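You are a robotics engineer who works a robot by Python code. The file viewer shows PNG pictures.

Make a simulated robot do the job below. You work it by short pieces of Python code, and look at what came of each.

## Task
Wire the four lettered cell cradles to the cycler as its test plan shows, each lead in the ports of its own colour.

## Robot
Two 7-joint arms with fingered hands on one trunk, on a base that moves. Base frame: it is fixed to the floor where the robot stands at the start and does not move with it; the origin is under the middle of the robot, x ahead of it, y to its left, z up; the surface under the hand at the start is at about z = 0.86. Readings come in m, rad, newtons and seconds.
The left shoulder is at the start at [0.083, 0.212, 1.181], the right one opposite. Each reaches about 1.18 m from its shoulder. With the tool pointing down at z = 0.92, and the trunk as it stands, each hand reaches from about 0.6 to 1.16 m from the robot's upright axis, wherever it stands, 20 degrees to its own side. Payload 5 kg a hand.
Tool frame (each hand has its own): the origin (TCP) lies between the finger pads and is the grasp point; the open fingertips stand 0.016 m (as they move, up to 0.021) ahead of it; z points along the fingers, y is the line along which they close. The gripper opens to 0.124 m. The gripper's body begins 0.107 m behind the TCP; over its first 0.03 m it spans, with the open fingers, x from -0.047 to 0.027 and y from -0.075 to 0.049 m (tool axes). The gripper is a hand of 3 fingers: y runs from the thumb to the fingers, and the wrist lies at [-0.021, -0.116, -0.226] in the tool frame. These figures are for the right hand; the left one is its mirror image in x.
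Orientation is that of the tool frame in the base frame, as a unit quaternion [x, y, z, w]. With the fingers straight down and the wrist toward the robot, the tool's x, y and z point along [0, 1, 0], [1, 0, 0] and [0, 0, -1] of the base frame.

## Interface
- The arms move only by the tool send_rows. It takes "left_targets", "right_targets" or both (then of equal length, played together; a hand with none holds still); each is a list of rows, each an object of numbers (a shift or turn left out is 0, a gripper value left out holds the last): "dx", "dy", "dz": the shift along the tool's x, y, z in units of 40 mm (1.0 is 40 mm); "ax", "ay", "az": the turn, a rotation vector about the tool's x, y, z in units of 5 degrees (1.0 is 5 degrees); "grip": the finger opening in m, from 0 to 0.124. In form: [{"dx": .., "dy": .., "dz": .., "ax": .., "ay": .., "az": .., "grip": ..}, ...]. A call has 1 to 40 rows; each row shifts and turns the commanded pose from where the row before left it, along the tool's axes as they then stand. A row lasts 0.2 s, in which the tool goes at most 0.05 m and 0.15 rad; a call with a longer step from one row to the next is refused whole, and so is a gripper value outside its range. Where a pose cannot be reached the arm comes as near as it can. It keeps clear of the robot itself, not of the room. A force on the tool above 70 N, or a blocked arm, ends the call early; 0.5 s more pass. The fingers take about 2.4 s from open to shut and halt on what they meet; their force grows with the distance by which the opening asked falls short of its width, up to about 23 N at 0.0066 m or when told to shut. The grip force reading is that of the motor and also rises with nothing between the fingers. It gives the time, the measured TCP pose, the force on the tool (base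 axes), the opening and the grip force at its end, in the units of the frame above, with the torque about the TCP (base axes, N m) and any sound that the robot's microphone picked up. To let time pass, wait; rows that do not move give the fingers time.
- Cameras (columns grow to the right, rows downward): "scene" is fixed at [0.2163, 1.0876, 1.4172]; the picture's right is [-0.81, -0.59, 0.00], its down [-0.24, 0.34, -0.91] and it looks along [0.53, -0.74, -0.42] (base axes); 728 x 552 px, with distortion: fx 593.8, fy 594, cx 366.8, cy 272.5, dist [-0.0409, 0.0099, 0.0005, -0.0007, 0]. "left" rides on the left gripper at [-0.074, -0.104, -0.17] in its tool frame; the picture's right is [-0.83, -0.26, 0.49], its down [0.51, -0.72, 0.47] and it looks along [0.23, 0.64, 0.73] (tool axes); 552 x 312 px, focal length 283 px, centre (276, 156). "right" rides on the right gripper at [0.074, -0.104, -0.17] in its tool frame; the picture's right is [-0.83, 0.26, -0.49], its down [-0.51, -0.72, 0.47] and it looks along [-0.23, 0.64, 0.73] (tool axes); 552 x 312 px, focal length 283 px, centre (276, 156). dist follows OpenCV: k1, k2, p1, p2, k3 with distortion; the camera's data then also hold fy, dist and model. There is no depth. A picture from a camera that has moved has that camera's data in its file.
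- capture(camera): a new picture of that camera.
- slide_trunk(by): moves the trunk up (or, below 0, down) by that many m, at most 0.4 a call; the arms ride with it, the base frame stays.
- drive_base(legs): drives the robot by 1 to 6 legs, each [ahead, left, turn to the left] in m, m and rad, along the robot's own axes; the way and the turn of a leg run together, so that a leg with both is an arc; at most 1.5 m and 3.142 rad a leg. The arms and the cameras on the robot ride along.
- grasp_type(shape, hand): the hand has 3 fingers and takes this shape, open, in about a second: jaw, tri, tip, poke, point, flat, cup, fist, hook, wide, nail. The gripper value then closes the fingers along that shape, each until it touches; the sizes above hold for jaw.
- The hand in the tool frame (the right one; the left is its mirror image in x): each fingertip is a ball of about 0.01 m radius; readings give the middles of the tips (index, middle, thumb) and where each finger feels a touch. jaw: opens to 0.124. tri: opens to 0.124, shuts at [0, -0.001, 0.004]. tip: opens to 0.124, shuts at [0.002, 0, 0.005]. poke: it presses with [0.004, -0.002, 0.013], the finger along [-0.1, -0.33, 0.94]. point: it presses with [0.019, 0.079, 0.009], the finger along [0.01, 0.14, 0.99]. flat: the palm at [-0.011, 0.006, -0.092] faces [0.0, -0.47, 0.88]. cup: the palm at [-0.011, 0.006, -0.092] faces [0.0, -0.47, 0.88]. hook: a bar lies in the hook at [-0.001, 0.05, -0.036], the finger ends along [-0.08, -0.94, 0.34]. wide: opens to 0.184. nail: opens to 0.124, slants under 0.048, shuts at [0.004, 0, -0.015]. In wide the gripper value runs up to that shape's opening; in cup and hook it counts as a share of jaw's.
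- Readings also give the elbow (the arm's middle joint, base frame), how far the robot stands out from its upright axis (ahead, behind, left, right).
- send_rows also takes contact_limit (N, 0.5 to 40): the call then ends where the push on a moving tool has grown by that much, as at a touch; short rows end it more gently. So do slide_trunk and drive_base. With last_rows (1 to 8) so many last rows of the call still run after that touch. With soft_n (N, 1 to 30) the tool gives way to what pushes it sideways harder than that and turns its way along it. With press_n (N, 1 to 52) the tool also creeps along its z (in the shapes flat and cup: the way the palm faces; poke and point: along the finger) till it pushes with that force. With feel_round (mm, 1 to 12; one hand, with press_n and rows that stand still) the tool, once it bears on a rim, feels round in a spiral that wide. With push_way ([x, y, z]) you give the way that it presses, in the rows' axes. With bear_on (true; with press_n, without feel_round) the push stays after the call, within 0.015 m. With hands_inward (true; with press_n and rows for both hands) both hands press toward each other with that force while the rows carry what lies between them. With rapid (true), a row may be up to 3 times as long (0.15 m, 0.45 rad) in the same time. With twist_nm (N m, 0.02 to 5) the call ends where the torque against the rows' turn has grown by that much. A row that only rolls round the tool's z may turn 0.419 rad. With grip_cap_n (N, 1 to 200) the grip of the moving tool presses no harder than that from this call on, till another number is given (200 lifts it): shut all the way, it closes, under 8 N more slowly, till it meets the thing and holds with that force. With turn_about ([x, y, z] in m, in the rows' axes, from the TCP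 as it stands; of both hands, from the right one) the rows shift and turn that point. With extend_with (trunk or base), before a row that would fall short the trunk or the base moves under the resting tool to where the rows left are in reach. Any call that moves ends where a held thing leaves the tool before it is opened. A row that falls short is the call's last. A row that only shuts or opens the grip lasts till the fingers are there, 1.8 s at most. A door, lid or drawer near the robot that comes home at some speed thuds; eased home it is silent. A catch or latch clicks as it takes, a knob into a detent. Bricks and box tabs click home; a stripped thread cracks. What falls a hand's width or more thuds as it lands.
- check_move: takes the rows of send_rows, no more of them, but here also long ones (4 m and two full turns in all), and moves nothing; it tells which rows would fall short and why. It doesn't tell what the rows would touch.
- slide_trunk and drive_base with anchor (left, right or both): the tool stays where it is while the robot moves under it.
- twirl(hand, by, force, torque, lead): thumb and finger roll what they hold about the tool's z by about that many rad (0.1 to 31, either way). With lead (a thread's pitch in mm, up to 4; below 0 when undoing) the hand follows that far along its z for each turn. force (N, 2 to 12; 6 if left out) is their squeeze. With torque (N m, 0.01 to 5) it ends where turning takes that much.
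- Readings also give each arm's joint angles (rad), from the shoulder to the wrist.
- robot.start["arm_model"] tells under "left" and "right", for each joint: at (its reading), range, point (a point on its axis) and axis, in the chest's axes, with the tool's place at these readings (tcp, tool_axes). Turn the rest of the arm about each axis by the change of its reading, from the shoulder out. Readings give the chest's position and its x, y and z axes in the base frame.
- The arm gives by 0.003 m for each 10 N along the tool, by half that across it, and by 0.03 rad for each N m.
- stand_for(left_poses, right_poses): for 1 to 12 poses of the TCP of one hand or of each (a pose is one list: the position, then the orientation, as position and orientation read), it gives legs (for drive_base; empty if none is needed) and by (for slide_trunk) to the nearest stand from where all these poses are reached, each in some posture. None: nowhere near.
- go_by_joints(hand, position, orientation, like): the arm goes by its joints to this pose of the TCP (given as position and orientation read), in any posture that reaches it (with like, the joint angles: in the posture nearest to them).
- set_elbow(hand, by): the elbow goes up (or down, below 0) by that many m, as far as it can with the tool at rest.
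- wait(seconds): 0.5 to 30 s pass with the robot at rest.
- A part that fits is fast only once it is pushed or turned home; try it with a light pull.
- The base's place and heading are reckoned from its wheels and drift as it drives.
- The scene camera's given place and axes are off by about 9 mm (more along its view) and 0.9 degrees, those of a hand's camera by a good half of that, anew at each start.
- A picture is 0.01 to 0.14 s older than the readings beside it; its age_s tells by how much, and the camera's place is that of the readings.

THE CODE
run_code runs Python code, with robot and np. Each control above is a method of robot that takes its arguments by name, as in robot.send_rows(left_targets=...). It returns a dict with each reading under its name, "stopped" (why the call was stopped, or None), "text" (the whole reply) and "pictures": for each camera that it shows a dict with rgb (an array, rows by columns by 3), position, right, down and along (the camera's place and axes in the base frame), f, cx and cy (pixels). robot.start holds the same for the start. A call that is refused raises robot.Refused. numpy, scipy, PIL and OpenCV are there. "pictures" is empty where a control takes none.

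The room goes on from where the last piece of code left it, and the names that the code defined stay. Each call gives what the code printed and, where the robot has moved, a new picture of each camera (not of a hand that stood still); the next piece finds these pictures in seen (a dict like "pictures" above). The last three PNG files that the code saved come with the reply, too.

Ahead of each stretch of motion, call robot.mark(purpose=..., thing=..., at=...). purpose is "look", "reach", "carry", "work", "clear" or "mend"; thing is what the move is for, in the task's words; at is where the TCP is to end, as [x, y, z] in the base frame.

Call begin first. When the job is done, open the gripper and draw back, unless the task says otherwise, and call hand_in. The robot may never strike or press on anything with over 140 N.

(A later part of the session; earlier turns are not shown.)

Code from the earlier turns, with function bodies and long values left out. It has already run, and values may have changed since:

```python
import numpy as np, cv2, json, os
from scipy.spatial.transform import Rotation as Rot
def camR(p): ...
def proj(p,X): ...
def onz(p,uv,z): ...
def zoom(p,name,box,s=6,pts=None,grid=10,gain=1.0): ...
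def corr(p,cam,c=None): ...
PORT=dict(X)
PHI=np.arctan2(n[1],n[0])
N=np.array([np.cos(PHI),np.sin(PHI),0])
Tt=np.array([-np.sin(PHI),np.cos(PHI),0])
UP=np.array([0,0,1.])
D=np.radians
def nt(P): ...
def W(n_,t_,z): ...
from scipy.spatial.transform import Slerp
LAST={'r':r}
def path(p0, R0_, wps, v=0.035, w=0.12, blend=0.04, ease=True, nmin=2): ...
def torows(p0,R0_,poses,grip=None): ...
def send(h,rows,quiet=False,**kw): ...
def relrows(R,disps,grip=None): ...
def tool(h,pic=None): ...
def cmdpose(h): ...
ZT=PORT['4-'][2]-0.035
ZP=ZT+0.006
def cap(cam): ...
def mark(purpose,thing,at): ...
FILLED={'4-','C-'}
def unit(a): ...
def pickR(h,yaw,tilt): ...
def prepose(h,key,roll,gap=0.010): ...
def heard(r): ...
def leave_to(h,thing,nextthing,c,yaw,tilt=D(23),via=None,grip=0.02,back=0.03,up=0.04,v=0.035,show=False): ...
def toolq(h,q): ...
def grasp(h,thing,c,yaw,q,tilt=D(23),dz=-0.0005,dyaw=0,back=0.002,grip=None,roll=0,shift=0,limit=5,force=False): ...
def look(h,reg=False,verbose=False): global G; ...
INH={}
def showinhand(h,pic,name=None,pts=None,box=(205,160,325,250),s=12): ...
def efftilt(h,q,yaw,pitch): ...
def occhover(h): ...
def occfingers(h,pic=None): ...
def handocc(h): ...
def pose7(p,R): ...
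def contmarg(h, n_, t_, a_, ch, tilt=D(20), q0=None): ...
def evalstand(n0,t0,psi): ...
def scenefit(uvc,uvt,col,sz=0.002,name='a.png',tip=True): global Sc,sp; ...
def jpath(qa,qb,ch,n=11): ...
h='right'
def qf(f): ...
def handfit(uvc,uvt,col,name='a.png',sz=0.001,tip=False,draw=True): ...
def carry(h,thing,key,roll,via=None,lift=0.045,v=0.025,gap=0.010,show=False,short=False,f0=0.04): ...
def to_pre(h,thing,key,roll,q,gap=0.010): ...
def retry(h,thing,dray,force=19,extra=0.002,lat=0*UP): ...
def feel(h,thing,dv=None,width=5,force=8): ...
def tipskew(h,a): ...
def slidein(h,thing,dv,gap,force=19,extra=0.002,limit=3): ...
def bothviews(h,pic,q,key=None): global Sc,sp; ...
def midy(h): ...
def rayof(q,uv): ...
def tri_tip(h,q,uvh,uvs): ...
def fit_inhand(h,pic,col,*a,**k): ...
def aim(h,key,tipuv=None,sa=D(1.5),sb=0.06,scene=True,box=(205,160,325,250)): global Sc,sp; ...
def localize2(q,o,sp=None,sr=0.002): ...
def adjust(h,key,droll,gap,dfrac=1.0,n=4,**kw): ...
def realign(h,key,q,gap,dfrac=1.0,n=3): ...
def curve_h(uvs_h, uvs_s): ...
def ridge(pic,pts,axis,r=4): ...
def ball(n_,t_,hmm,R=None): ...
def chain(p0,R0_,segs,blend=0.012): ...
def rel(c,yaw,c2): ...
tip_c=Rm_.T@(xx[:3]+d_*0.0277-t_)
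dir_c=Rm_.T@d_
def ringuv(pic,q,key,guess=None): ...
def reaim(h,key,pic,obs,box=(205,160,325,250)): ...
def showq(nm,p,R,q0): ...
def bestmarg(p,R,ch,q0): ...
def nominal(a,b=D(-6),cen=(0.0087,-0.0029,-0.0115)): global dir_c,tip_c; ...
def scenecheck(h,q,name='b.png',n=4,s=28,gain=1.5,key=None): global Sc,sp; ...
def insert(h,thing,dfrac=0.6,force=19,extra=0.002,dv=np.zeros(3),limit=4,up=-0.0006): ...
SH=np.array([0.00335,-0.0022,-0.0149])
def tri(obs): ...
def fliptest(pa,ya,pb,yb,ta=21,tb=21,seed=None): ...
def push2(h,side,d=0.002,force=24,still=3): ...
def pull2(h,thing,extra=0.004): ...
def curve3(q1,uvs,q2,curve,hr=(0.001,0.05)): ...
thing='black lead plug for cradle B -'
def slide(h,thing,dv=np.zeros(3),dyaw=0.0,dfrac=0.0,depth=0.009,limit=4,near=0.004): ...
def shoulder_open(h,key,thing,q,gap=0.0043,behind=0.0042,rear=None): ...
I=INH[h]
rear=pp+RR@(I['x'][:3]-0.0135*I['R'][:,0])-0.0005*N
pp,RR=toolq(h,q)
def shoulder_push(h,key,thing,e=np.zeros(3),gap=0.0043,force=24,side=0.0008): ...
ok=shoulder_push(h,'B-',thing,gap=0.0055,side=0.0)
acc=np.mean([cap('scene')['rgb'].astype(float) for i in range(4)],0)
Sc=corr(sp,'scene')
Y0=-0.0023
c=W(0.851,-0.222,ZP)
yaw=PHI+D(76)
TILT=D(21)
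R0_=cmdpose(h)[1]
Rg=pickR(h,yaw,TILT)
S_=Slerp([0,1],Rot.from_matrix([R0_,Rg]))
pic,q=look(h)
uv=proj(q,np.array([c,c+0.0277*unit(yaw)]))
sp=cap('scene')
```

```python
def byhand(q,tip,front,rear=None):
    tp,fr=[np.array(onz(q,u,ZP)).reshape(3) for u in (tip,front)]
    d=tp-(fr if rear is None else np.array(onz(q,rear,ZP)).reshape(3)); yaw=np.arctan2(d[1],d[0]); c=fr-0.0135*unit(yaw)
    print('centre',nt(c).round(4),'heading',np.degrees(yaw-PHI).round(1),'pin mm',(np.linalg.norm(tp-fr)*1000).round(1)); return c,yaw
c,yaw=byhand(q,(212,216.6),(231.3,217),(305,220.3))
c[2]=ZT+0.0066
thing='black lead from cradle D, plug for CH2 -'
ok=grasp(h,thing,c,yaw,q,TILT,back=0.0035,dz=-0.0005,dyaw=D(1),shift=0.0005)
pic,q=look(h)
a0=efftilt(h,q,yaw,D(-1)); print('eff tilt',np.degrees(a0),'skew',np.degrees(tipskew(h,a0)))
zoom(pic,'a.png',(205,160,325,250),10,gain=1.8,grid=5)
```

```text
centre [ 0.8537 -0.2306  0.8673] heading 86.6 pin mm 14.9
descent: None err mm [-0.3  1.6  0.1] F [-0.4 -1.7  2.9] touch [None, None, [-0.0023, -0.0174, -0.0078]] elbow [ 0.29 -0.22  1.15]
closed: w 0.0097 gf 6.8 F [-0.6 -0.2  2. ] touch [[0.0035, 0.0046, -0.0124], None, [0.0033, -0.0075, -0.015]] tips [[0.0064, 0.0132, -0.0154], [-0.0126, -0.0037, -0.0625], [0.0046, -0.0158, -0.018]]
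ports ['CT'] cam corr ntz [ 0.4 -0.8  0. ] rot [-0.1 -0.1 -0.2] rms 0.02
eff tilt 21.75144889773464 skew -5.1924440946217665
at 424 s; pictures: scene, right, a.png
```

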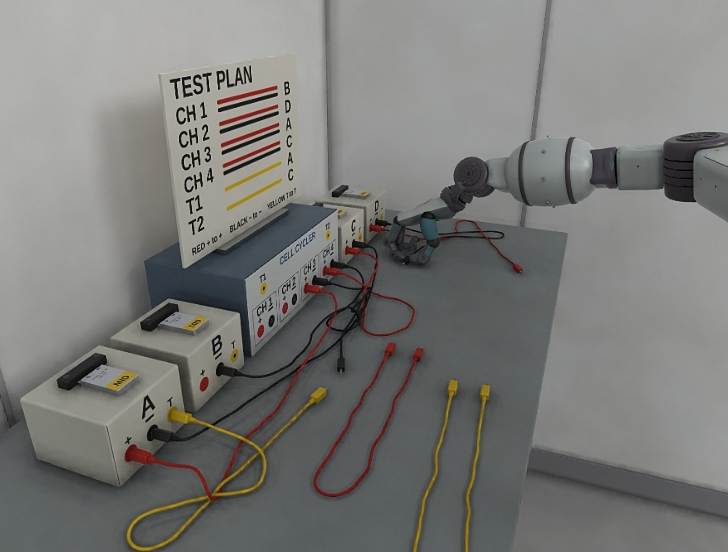

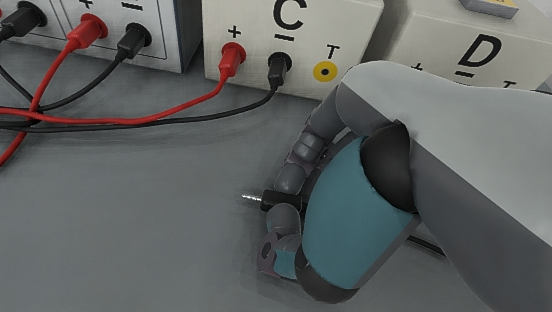

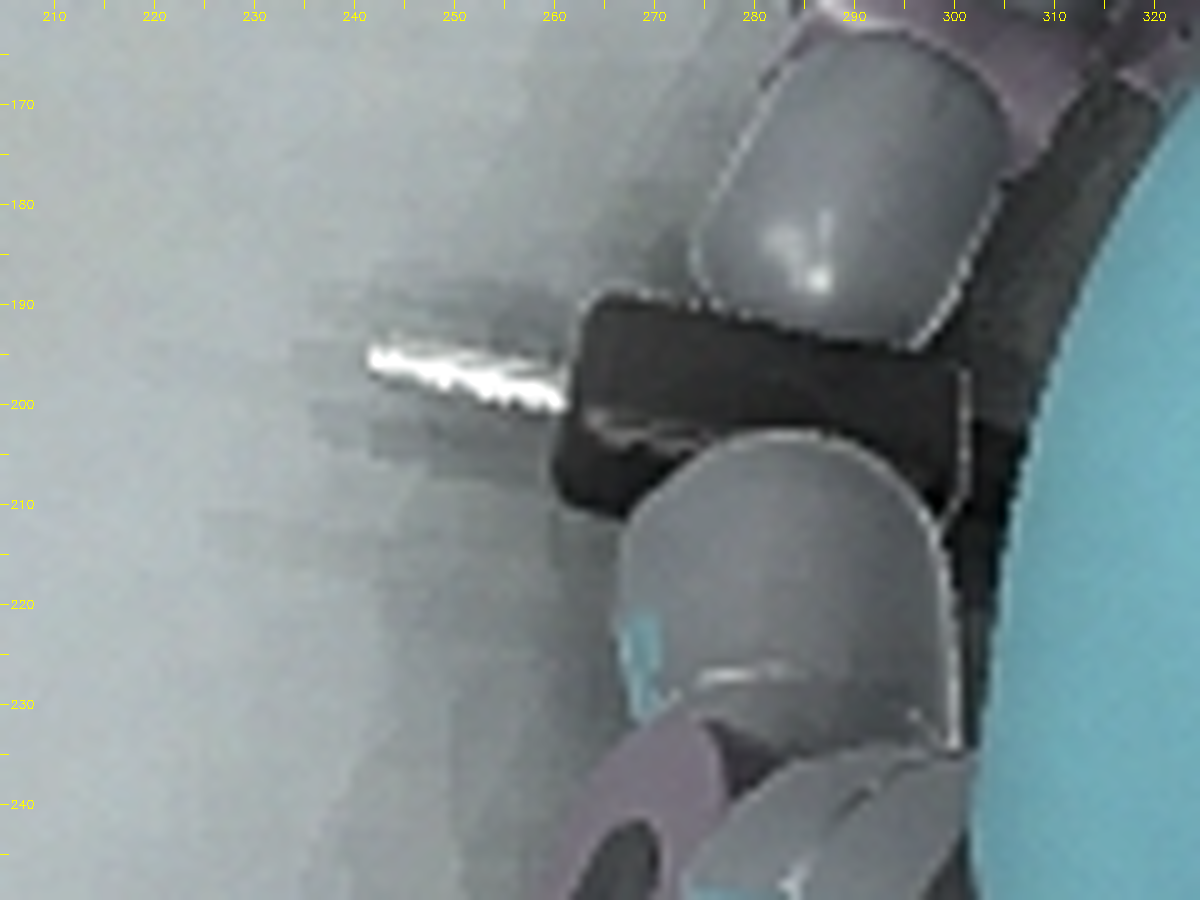

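```python
nominal(a0,D(-7),(0.0075,-0.0023,-0.0125))
r=carry(h,thing,'2-',D(-10),via=[(W(0.845,-0.08,0.94),0.15),(W(0.86,0.09,0.94),0.6)],lift=0.04,v=0.028,gap=0.012,short=True,f0=0.0,show=True)
pic,q=look(h)
zoom(pic,'a.png',(205,160,325,250),10,gain=1.8,grid=5)
sp=cap('scene'); zoom(sp,'b.png',(240,200,540,400),5,gain=1.7)
```

```text
0 [ 1.88  1.36 -1.52  1.31  1.98 -0.74 -0.06] 0.0 0.0 elbow [ 0.3  -0.22  1.15]
4 [ 1.86  1.43 -1.4   1.58  1.63 -0.75  0.41] 0.0 0.0 elbow [ 0.27 -0.22  1.16]
8 [ 1.83  1.43 -1.33  1.91  1.12 -0.88  1.13] 0.0 0.0 elbow [ 0.27 -0.22  1.16]
12 [ 1.79  1.21 -1.28  2.12  0.67 -1.44  1.88] 0.0 0.0 elbow [ 0.37 -0.2   1.12]
16 [ 1.8   0.92 -1.34  2.01  0.55 -1.95  2.31] 0.0 0.0 elbow [ 0.48 -0.13  1.08]
19 [ 1.92  0.81 -1.51  1.87  0.66 -2.    2.59] 0.017 0.068 elbow [ 0.53 -0.1   1.11]
t 428.4 stop: None | ntz [0.8972 0.0877 0.909 ] F ntz [ 0.2 -0.7 -1. ] M [-0.02, 0.01, 0.03] w 0.0057 gf 10.6
   q [2.035, 0.813, -1.648, 1.88, 0.737, -2.012, 2.653] elbow [ 0.52 -0.1   1.14] tips [[0.0064, 0.012, -0.0147], [-0.013, -0.0029, -0.0709], [0.0046, -0.0157, -0.0157]]
   > right_touch: [[0.005, 0.0054, -0.0137], -, [0.0033, -0.0085, -0.0144]]
   > right joints allow a turn about the tool's z of: [0.349, -2.443]
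ports ['T2', '2+', '2-'] cam corr ntz [-3.5 -0.3  0.1] rot [-0.7  0.1 -0.1] rms 0.05
at 429 s; pictures: scene, right, a.png, b.png
```

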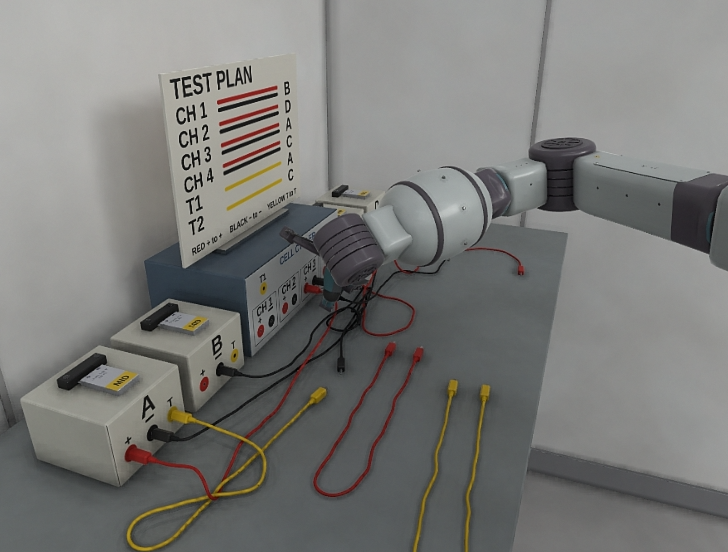

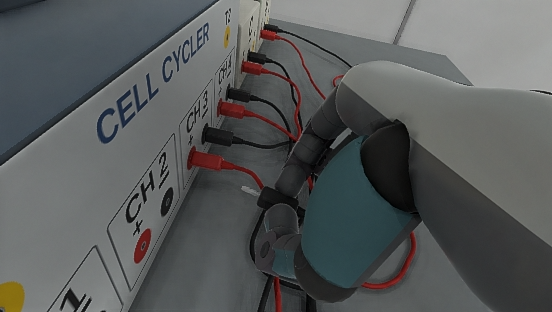

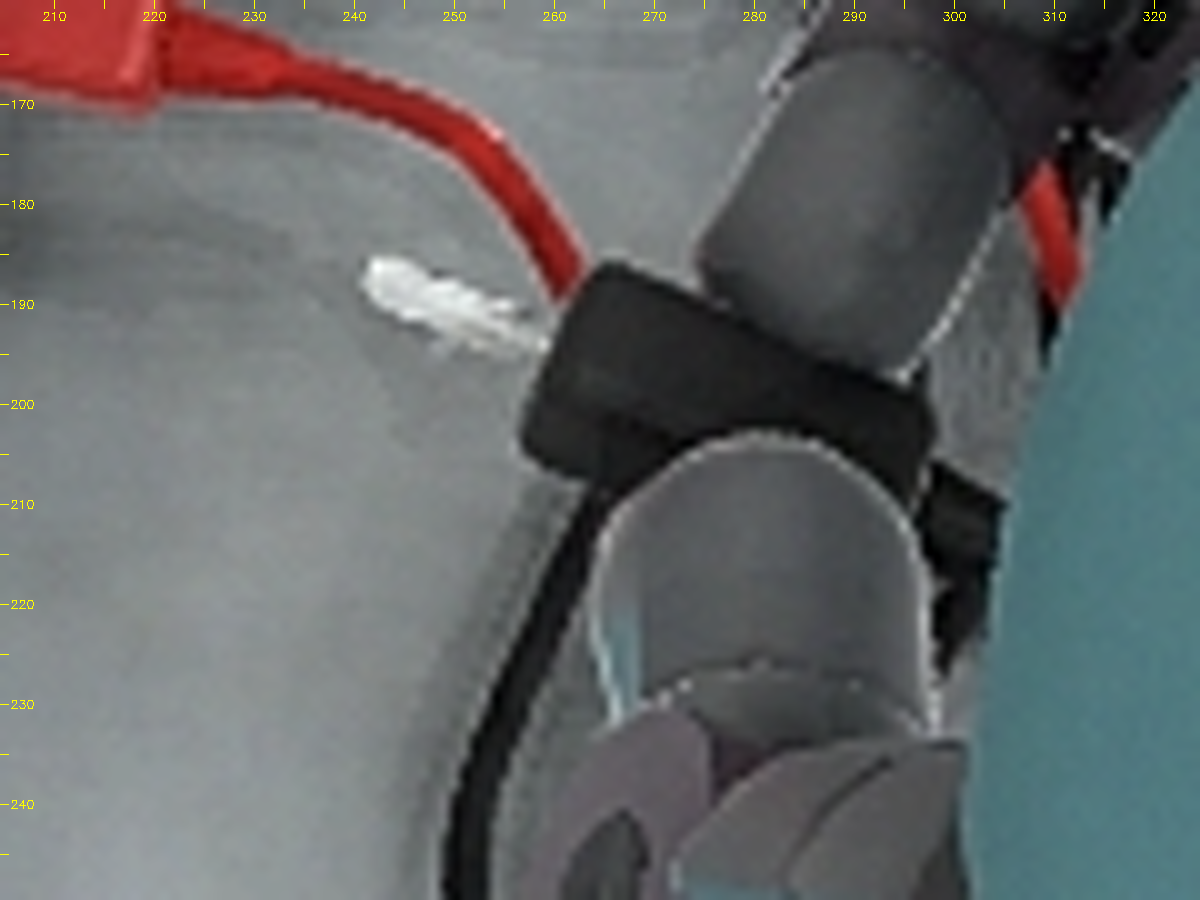

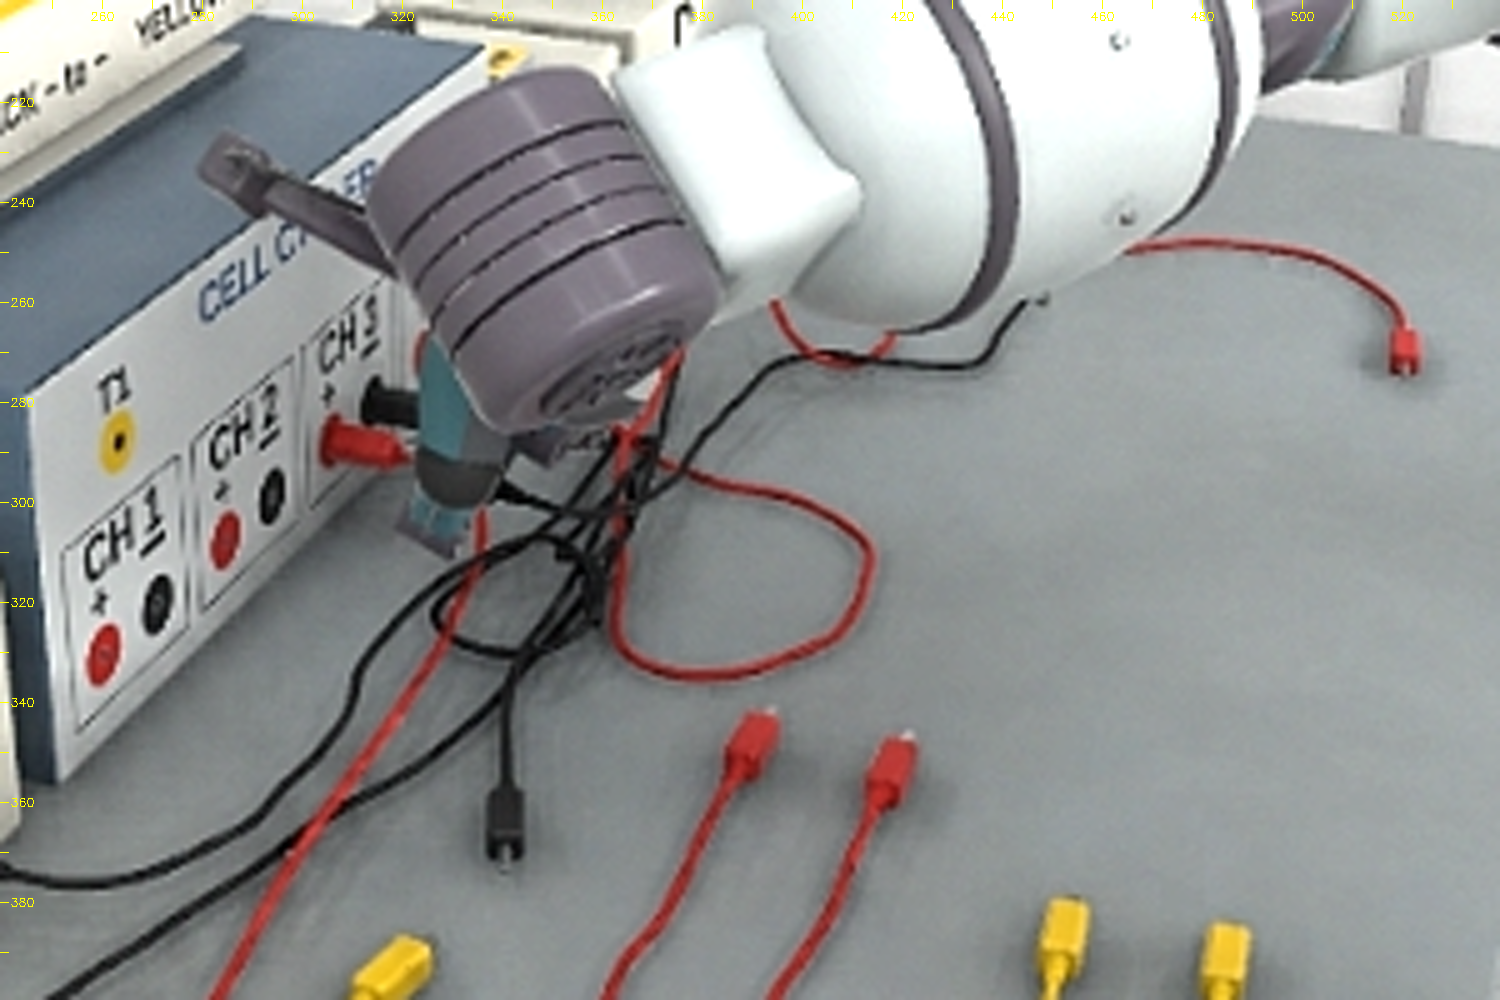

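```python
import inspect
fit_inhand(h,pic,'k',a0,sa=D(2),b0=D(6),sb=0.1,tipuv=np.array([240.7,187.0]),start=np.array([0.008,Y0,-0.012,a0/50,D(7)/50,0]))
showinhand(h,pic,'a.png',box=(205,160,325,250))
scenecheck(h,q)
```

```text
in hand: centre [  8.7  -2.4 -11.2] tip [34.9 -0.7 -2.3] tilt/skew/roll [18.7  3.6  0.4] tip px [241.1 187.3] cost 13.1
px per mm: up [-0.01 -0.49] left [-0.22  0.23]
at 429 s; pictures: a.png, b.png
```

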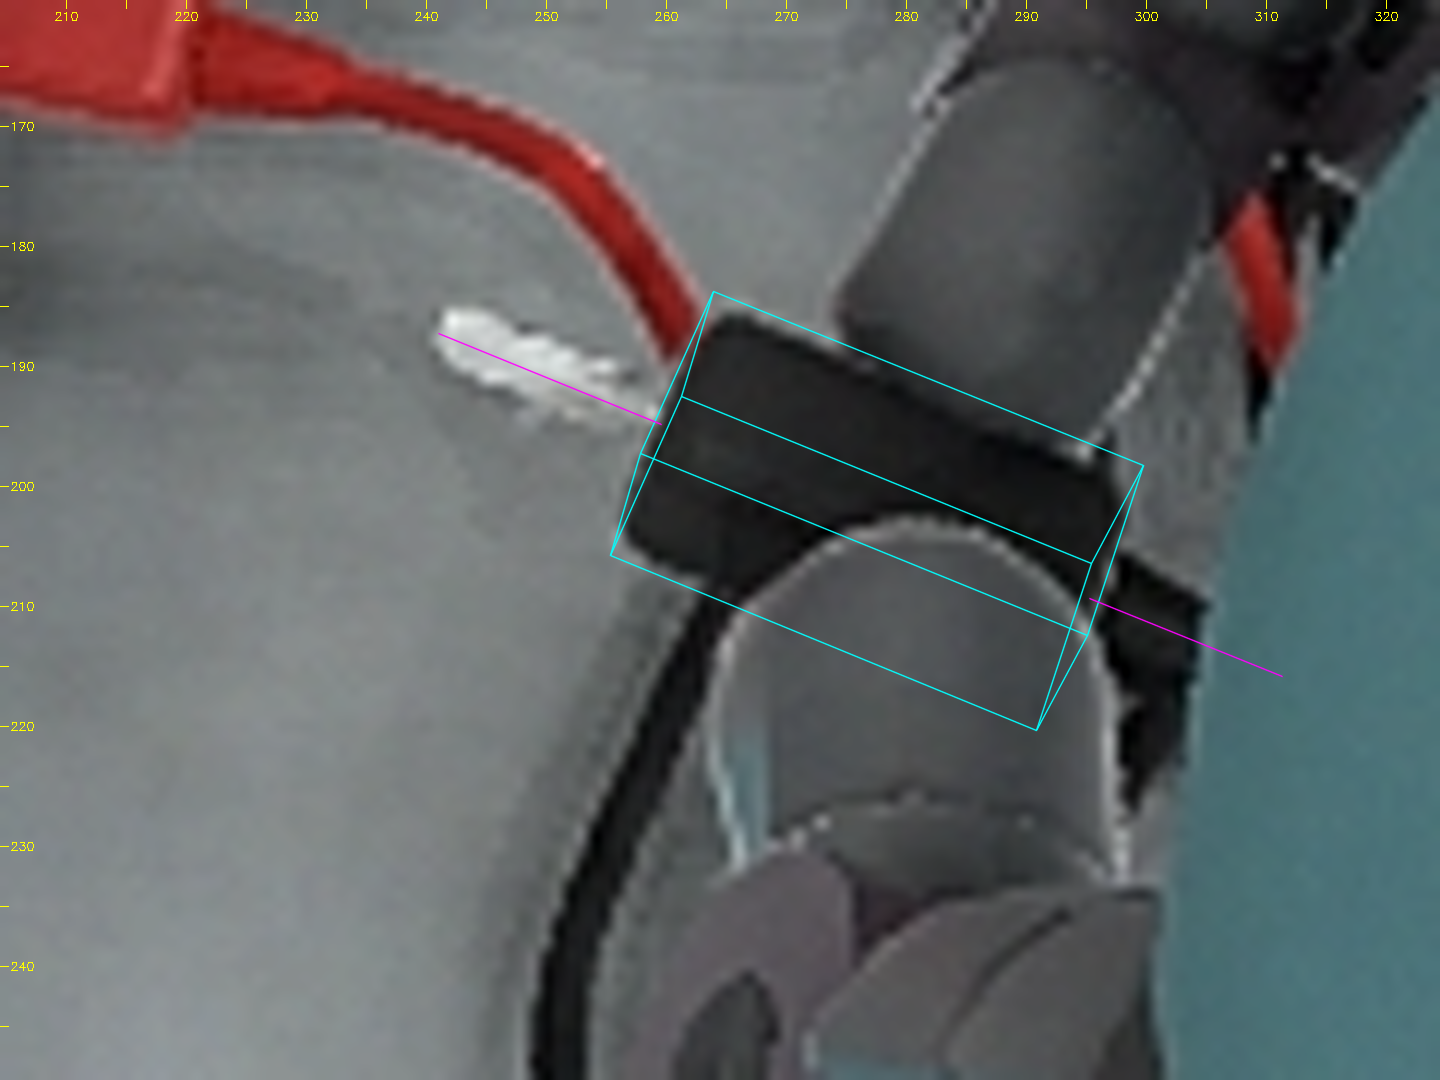

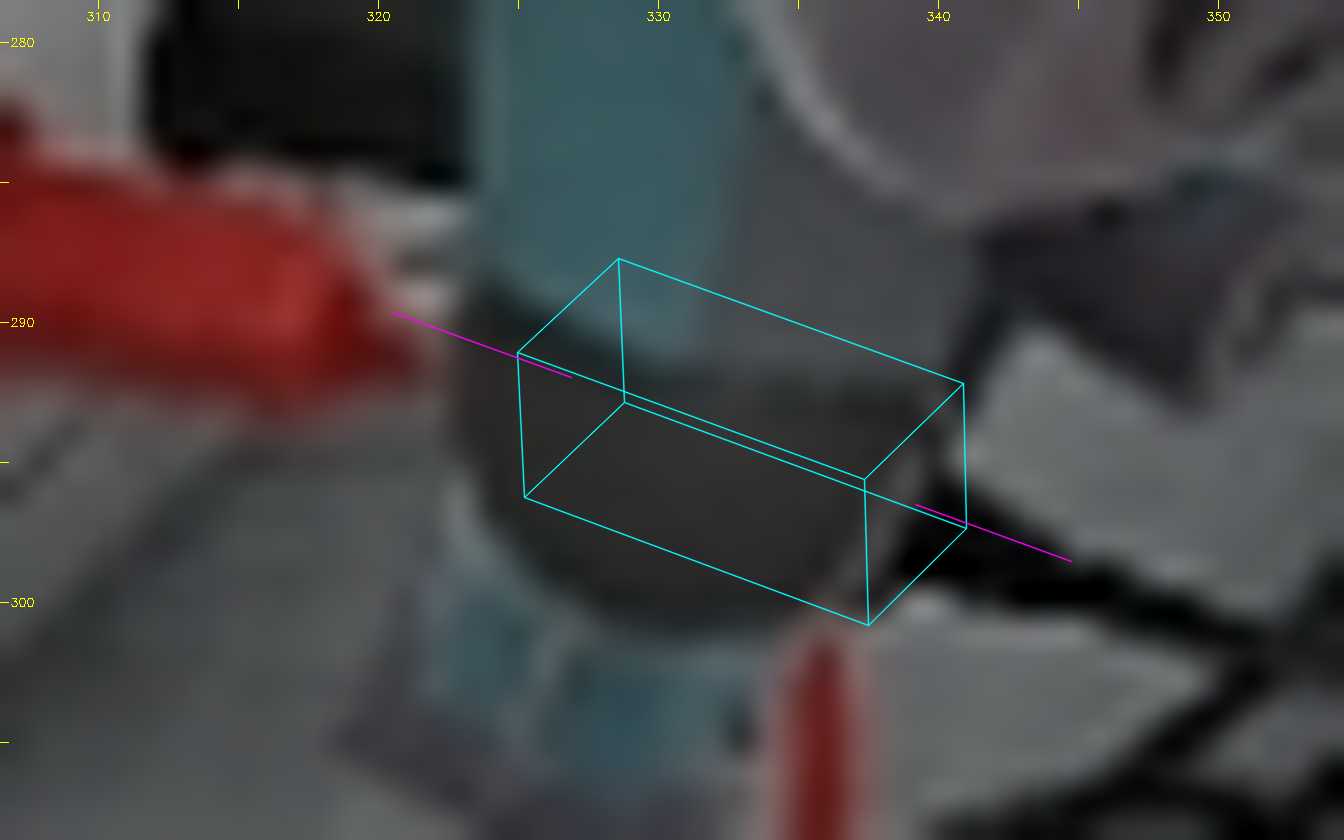

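```python
print('finger skew',np.degrees(tipskew(h,a0)).round(1), LAST['r'][h+'_fingertips'], LAST['r'][h+'_grip_width'])
pre,Ri=prepose(h,'2-',D(-10),0.009); p0,R0_=toolq(h,q)
ps=path(p0,R0_,[(pre-0.011*N+0.003*UP,Ri),(pre,Ri)],v=0.015,w=0.1,blend=0.012)
print(robot.check_move(right_targets=torows(p0,R0_,ps))['text'])
r=to_pre(h,thing,'2-',D(-10),q,gap=0.009)
pic,q=look(h)
zoom(pic,'a.png',(205,160,325,250),12,gain=1.6,grid=5,pts=proj(q,PORT['2-'][None]))
```

```text
finger skew -4.2 [[0.0064, 0.012, -0.0147], [-0.013, -0.0029, -0.0709], [0.0046, -0.0157, -0.0157]] 0.0057
every row is in reach
right fingertips at the last pose, as now bent (base frame): [[0.881, 0.322, 0.901], [0.84, 0.333, 0.946], [0.87, 0.348, 0.897]]
t 430.4 stop: None | ntz [0.9424 0.0869 0.8843] F ntz [-0.2 -0.4 -0.6] M [-0.02, -0.02, 0.04] w 0.0056 gf 10.2
   q [2.049, 0.784, -1.695, 1.758, 0.726, -1.843, 2.447] elbow [ 0.54 -0.1   1.14] tips [[0.0064, 0.012, -0.0147], [-0.013, -0.0029, -0.0709], [0.004, -0.0156, -0.0162]]
   > right_touch: [[0.0057, 0.0068, -0.014], -, [0.0032, -0.0068, -0.0139]]
   > right joints allow a turn about the tool's z of: [0.698, -2.094]
ports ['T2', '2+', '2-'] cam corr ntz [-0.2 -0.8  0.3] rot [-3.4  0.3  0.1] rms 0.08
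at 431 s; pictures: scene, right, a.png
```

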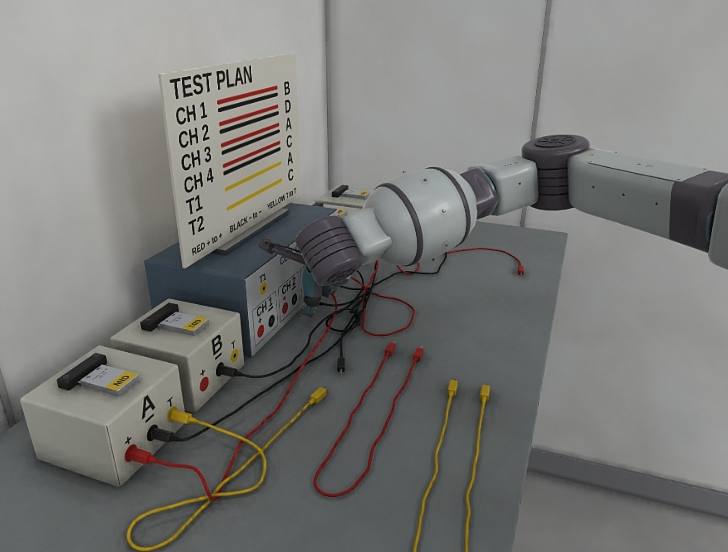

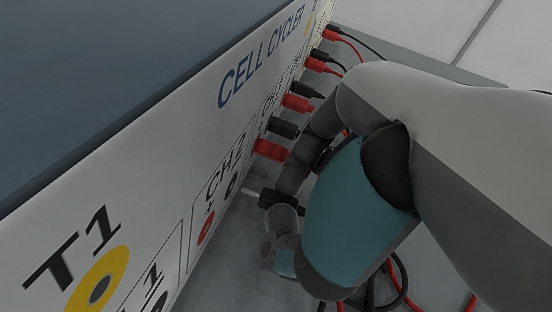

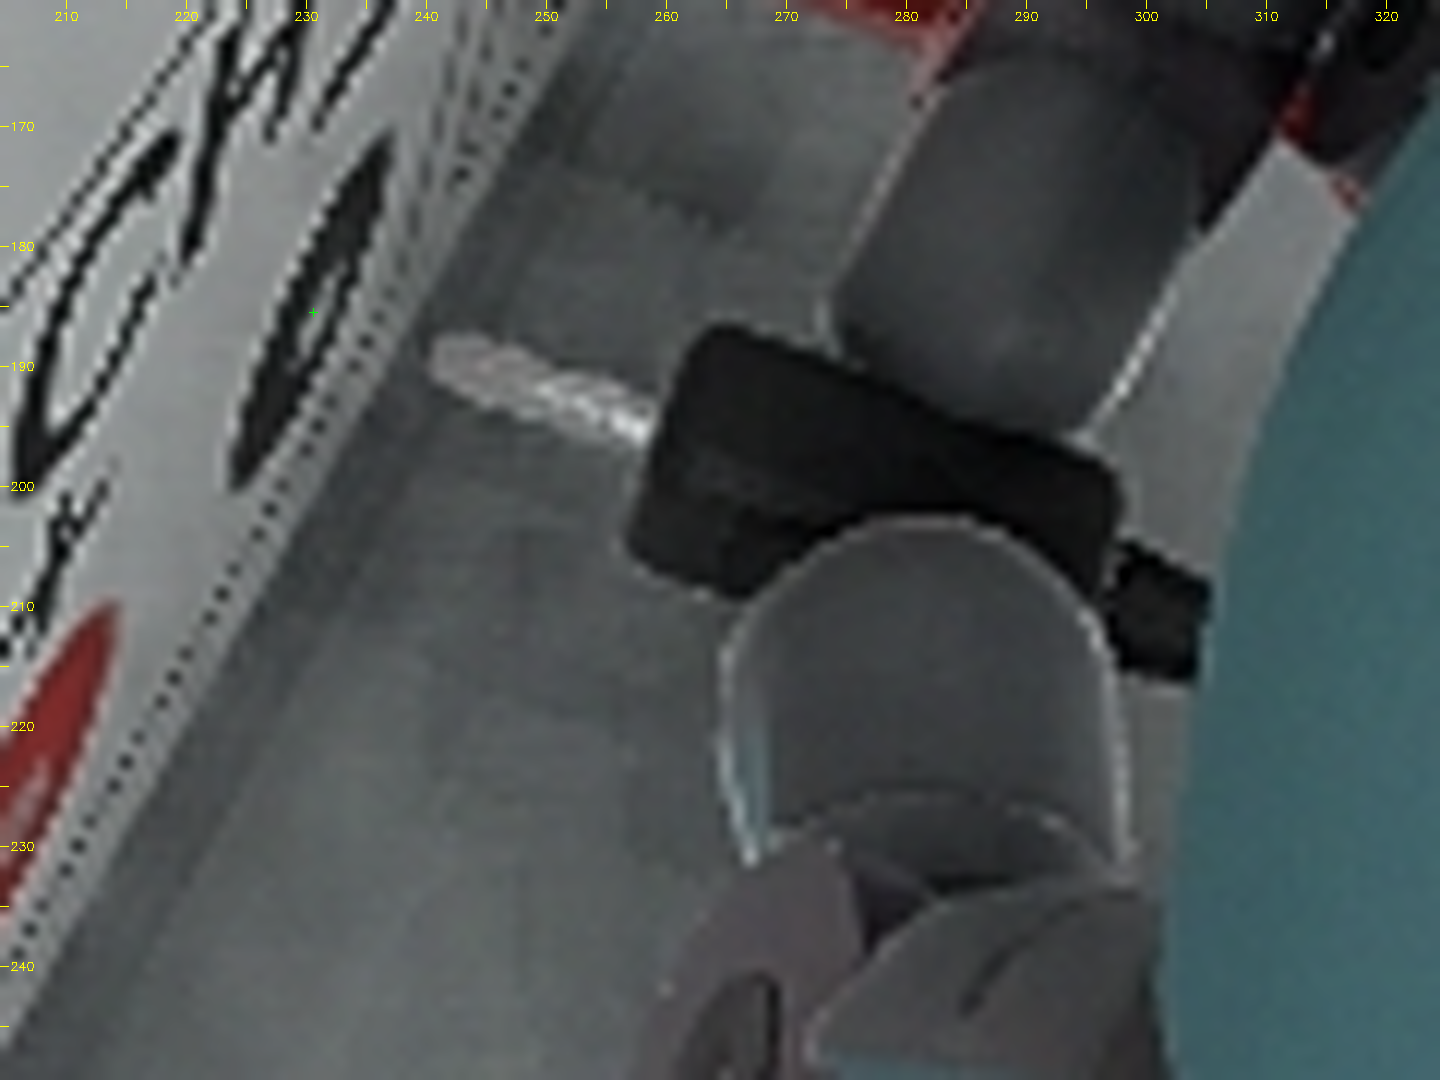

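```python
tip=np.array([240.3,189.2])
for b in (-6,-3,0,3,6):
    fit_inhand(h,pic,'k',a0,sa=D(15),b0=D(b),sb=0.003,tipuv=tip,start=np.array([0.008,Y0,-0.012,a0/50,D(b)/50,0]))
    tw=q['position']+camR(q)@tip_c; print('   b',b,'port-tip',(nt(PORT['2-']-tw)*1000).round(1),'dir',nt(camR(q)@dir_c).round(3))
print('a0',np.degrees(a0))
fit_inhand(h,pic,'k',a0,sa=D(2),b0=D(0),sb=0.1,tipuv=tip,start=np.array([0.008,Y0,-0.012,a0/50,D(1)/50,0]))
showinhand(h,pic,'a.png',box=(205,160,325,250))
scenecheck(h,q,key='2-',gain=2.2)
```

```text
in hand: centre [  8.6  -2.3 -11.7] tip [35.7 -5.2 -6.9] tilt/skew/roll [10.1 -6.  -0.7] tip px [240.5 189.4] cost 5.4
   b -6 port-tip [ 8.3 -4.3 -5.1] dir [0.976 0.184 0.112]
in hand: centre [  8.6  -2.3 -11.5] tip [35.3 -3.8 -4.6] tilt/skew/roll [14.5 -3.  -0.3] tip px [240.3 189.3] cost 4.2
   b -3 port-tip [ 7.9 -2.5 -3. ] dir [0.991 0.121 0.048]
in hand: centre [  8.6  -2.3 -11.4] tip [34.8 -2.3 -2.3] tilt/skew/roll [19.1 -0.   0. ] tip px [240.4 189.3] cost 4.3
   b 0 port-tip [ 7.6 -0.7 -1. ] dir [ 0.998  0.056 -0.023]
in hand: centre [  8.6  -2.4 -11.1] tip [34.2 -1.  -0.4] tilt/skew/roll [22.7  3.   1.1] tip px [240.8 189.2] cost 6.9
   b 3 port-tip [7.6 1.  0.7] dir [ 0.997 -0.006 -0.076]
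in hand: centre [  8.8  -2.4 -10.8] tip [33.5  0.4  1.5] tilt/skew/roll [26.3  5.9  1.4] tip px [241.2 189.1] cost 14.4
   b 6 port-tip [7.5 2.7 2.4] dir [ 0.99  -0.068 -0.127]
a0 21.75144889773464
in hand: centre [  8.7  -2.3 -11.5] tip [34.6 -2.1 -1.8] tilt/skew/roll [20.3  0.6  0.1] tip px [240.5 189.3] cost 4.8
px per mm: up [-0.02 -0.47] left [-0.23  0.23]
at 431 s; pictures: a.png, b.png
```

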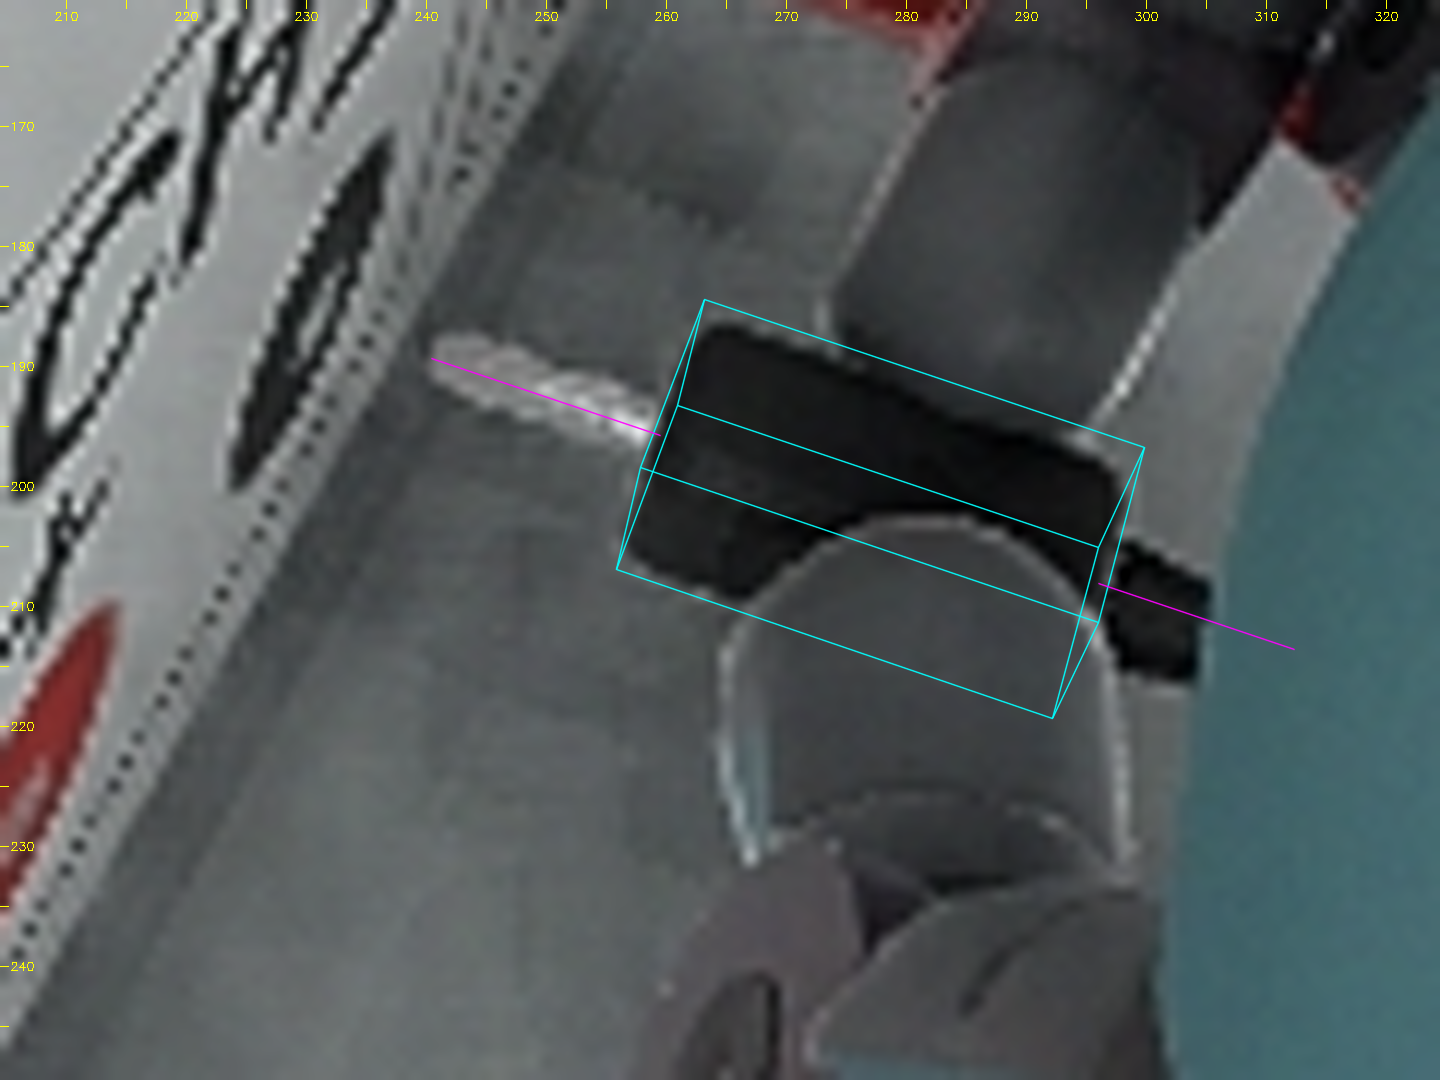

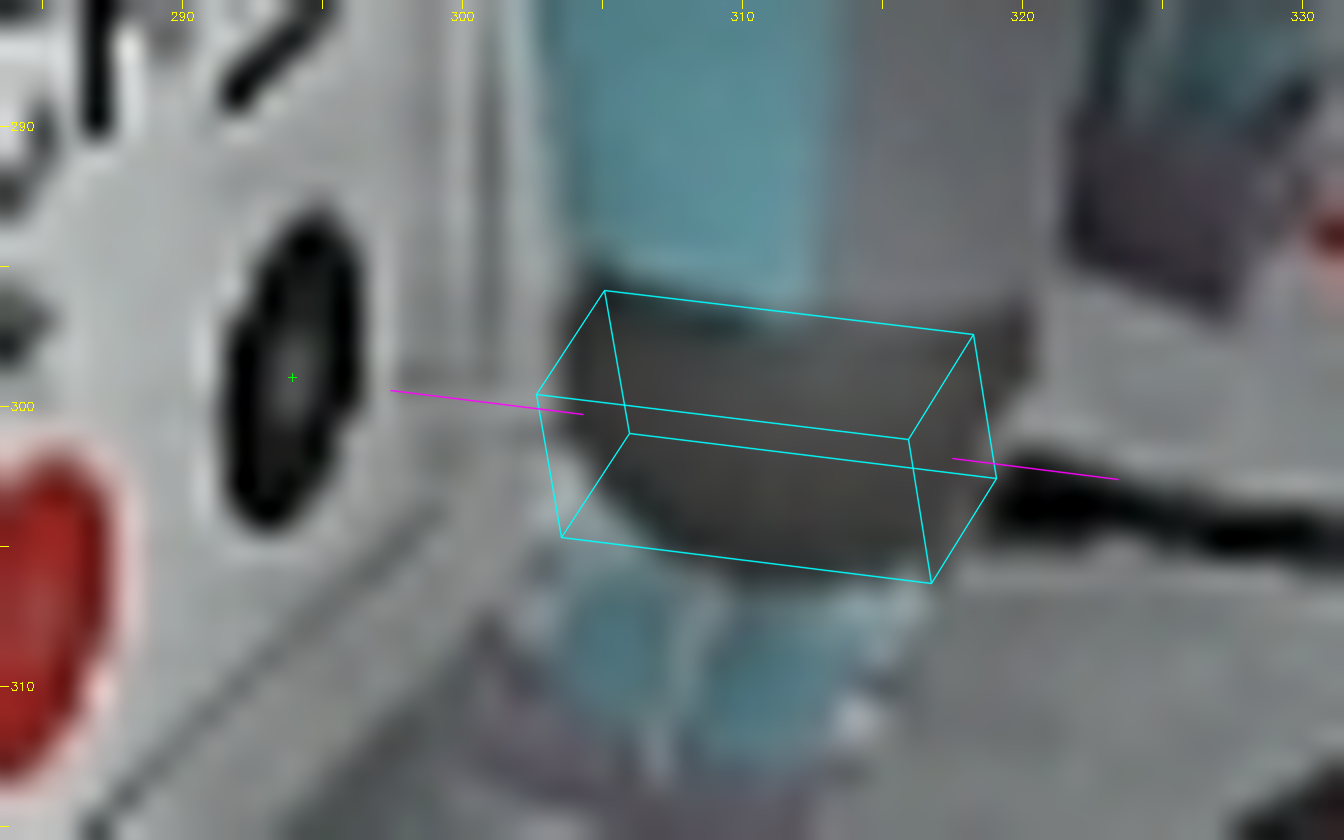

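```python
from PIL import Image, ImageDraw
acc=np.mean([cap('scene')['rgb'].astype(float) for i in range(12)],0)
s0=robot.start['pictures']['scene']['rgb'].astype(float)
x0,y0_,x1,y1=286,288,330,312
A=acc[y0_:y1,x0:x1].mean(2); B=s0[y0_:y1,x0:x1].mean(2)
np.set_printoptions(linewidth=200)
print('cols',np.arange(295,305))
for yy in range(294,305): print(yy,acc[yy,295:305].mean(1).round(0),' | ',s0[yy,295:305].mean(1).round(0))
print('boot'); 
for yy in range(299,309): print(yy,acc[yy,318:332].mean(1).round(0))
for b in (-6,-4,-2,0,2):
    fit_inhand(h,pic,'k',a0,sa=D(15),b0=D(b),sb=0.003,tipuv=tip,start=np.array([0.008,Y0,-0.012,a0/50,D(b)/50,0]))
    pp,RR=toolq(h,q); I=INH[h]; cc=pp+RR@I['x'][:3]; d_=RR@I['R'][:,0]
    print('  b',b,'scene px tip',proj(Sc,cc+0.0275*d_)[0].round(2),'mid pin',proj(Sc,cc+0.022*d_)[0].round(2),'boot',proj(Sc,cc-0.02*d_)[0].round(2),proj(Sc,cc-0.025*d_)[0].round(2))
print('port px',proj(Sc,PORT['2-'])[0].round(2))
```

```text
cols [295 296 297 298 299 300 301 302 303 304]
294 [ 9. 43. 75. 66. 62. 71. 51. 70. 66. 53.]  |  [ 16.  87. 146. 132. 123. 138.  93. 133. 130. 127.]
295 [10. 16. 74. 66. 61. 68. 51. 70. 70. 48.]  |  [ 17.  34. 150. 134. 122. 134.  95. 133. 127. 126.]
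296 [12.  8. 75. 64. 57. 64. 49. 66. 65. 39.]  |  [ 22.  17. 151. 131. 116. 128.  95. 128. 122. 122.]
297 [14.  5. 74. 63. 56. 60. 50. 66. 58. 26.]  |  [ 27.  14. 149. 131. 115. 123.  95. 124. 121. 122.]
298 [20.  7. 76. 64. 57. 62. 53. 66. 57. 25.]  |  [ 33.  15. 147. 132. 115. 120.  94. 123. 121.  95.]
299 [17.  5. 70. 51. 52. 55. 53. 64. 59. 26.]  |  [ 23.  12. 145. 130. 112. 113.  94. 123. 100.  77.]
300 [13. 21. 70. 64. 62. 62. 64. 67. 63. 28.]  |  [ 24.  48. 141. 129. 108. 111.  96. 107.  67. 110.]
301 [ 8. 60. 71. 64. 54. 56. 60. 55. 51. 29.]  |  [ 16. 115. 137. 128. 107. 109. 111.  73. 111. 108.]
302 [14. 65. 68. 63. 52. 54. 62. 61. 68. 58.]  |  [ 31. 127. 129. 125. 106. 106. 114. 110. 109. 108.]
303 [42. 70. 68. 63. 57. 60. 63. 60. 69. 74.]  |  [ 79. 131. 125. 122. 112. 110. 109. 106. 105. 111.]
304 [71. 68. 64. 54. 50. 62. 62. 63. 74. 68.]  |  [129. 125. 121.  99.  92. 113. 107. 110. 106.  93.]
boot
299 [32. 30. 33. 58. 60. 57. 60. 60. 61. 60. 62. 60. 59. 58.]
300 [31. 31. 57. 65. 62. 58. 57. 58. 58. 59. 63. 61. 59. 59.]
301 [30. 48. 57. 61. 66. 62. 59. 57. 58. 61. 63. 62. 61. 59.]
302 [31. 42. 19. 22. 37. 48. 63. 64. 63. 63. 62. 62. 62. 61.]
303 [33. 20.  6.  5.  5. 14. 23. 35. 38. 51. 62. 66. 68. 66.]
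304 [38. 16.  2.  3.  3.  8.  6.  9. 12. 16. 18. 17. 16. 32.]
305 [40. 31. 30. 29. 28. 48. 48. 27. 23.  5.  5.  7.  9. 15.]
306 [59. 58. 59. 59. 58. 59. 57. 56. 58. 58. 57. 57. 40. 36.]
307 [52. 52. 50. 52. 53. 54. 55. 54. 55. 56. 58. 61. 62. 65.]
308 [52. 52. 51. 54. 54. 55. 55. 54. 55. 56. 58. 59. 60. 61.]
in hand: centre [  8.6  -2.3 -11.7] tip [35.7 -5.2 -6.9] tilt/skew/roll [10.1 -6.  -0.7] tip px [240.5 189.4] cost 5.4
  b -6 scene px tip [296.87 298.3 ] mid pin [299.68 298.84] boot [321.24 302.96] [323.82 303.45]
in hand: centre [  8.6  -2.3 -11.5] tip [35.5 -4.2 -5.4] tilt/skew/roll [13.  -4.  -0.5] tip px [240.4 189.3] cost 4.4
  b -4 scene px tip [297.04 298.64] mid pin [299.82 299.12] boot [321.17 302.84] [323.73 303.29]
in hand: centre [  8.6  -2.3 -11.4] tip [35.2 -3.3 -3.8] tilt/skew/roll [16.  -2.  -0.3] tip px [240.3 189.3] cost 4.2
  b -2 scene px tip [297.22 298.98] mid pin [299.96 299.4 ] boot [321.01 302.67] [323.54 303.06]
in hand: centre [  8.6  -2.3 -11.4] tip [34.8 -2.3 -2.3] tilt/skew/roll [19.1 -0.   0. ] tip px [240.4 189.3] cost 4.3
  b 0 scene px tip [297.46 299.33] mid pin [300.13 299.69] boot [320.81 302.44] [323.3  302.77]
in hand: centre [  8.6  -2.4 -11.2] tip [34.4 -1.4 -1.1] tilt/skew/roll [21.5  2.   0.7] tip px [240.7 189.2] cost 5.5
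  b 2 scene px tip [297.73 299.61] mid pin [300.34 299.93] boot [320.6  302.38] [323.05 302.68]
port px [293.94 298.98]
at 431 s; pictures: none, as the robot has not moved
```

```python
fit_inhand(h,pic,'k',a0,sa=D(15),b0=D(-2.5),sb=0.003,tipuv=tip,start=np.array([0.008,Y0,-0.012,a0/50,D(-2.5)/50,0]))
tw=q['position']+camR(q)@tip_c; e=PORT['2-']-tw; LAST['aim']=('2-',e,toolq(h,q))
dv=0.0008*Tt+0.0009*UP
print('move',(nt(e+dv)*1000).round(1),'dir',nt(camR(q)@dir_c).round(3))
dep=slide(h,thing,dv=dv,dfrac=0.7,depth=0.009,limit=3.5)
pic,q=look(h)
zoom(pic,'a.png',(205,160,325,250),12,gain=1.6,grid=5,pts=proj(q,PORT['2-'][None]))
```

```text
in hand: centre [  8.6  -2.3 -11.4] tip [35.3 -3.5 -4.2] tilt/skew/roll [15.2 -2.5 -0.3] tip px [240.3 189.3] cost 4.2
move [ 7.8 -1.3 -1.8] dir [0.993 0.11  0.036]
slide in: stopped tip past port mm: reading [ 5.6 -1.1 -1.5] cmd [ 5.5 -0.3  0.1] F [-0.1 -1.7  0. ] [] [[0.0051, 0.0057, -0.012], None, [0.0031, -0.0069, -0.0128]]
ports [] cam corr ntz [0. 0. 0.] rot [0. 0. 0.] rms None
at 433 s; pictures: scene, right, a.png
```

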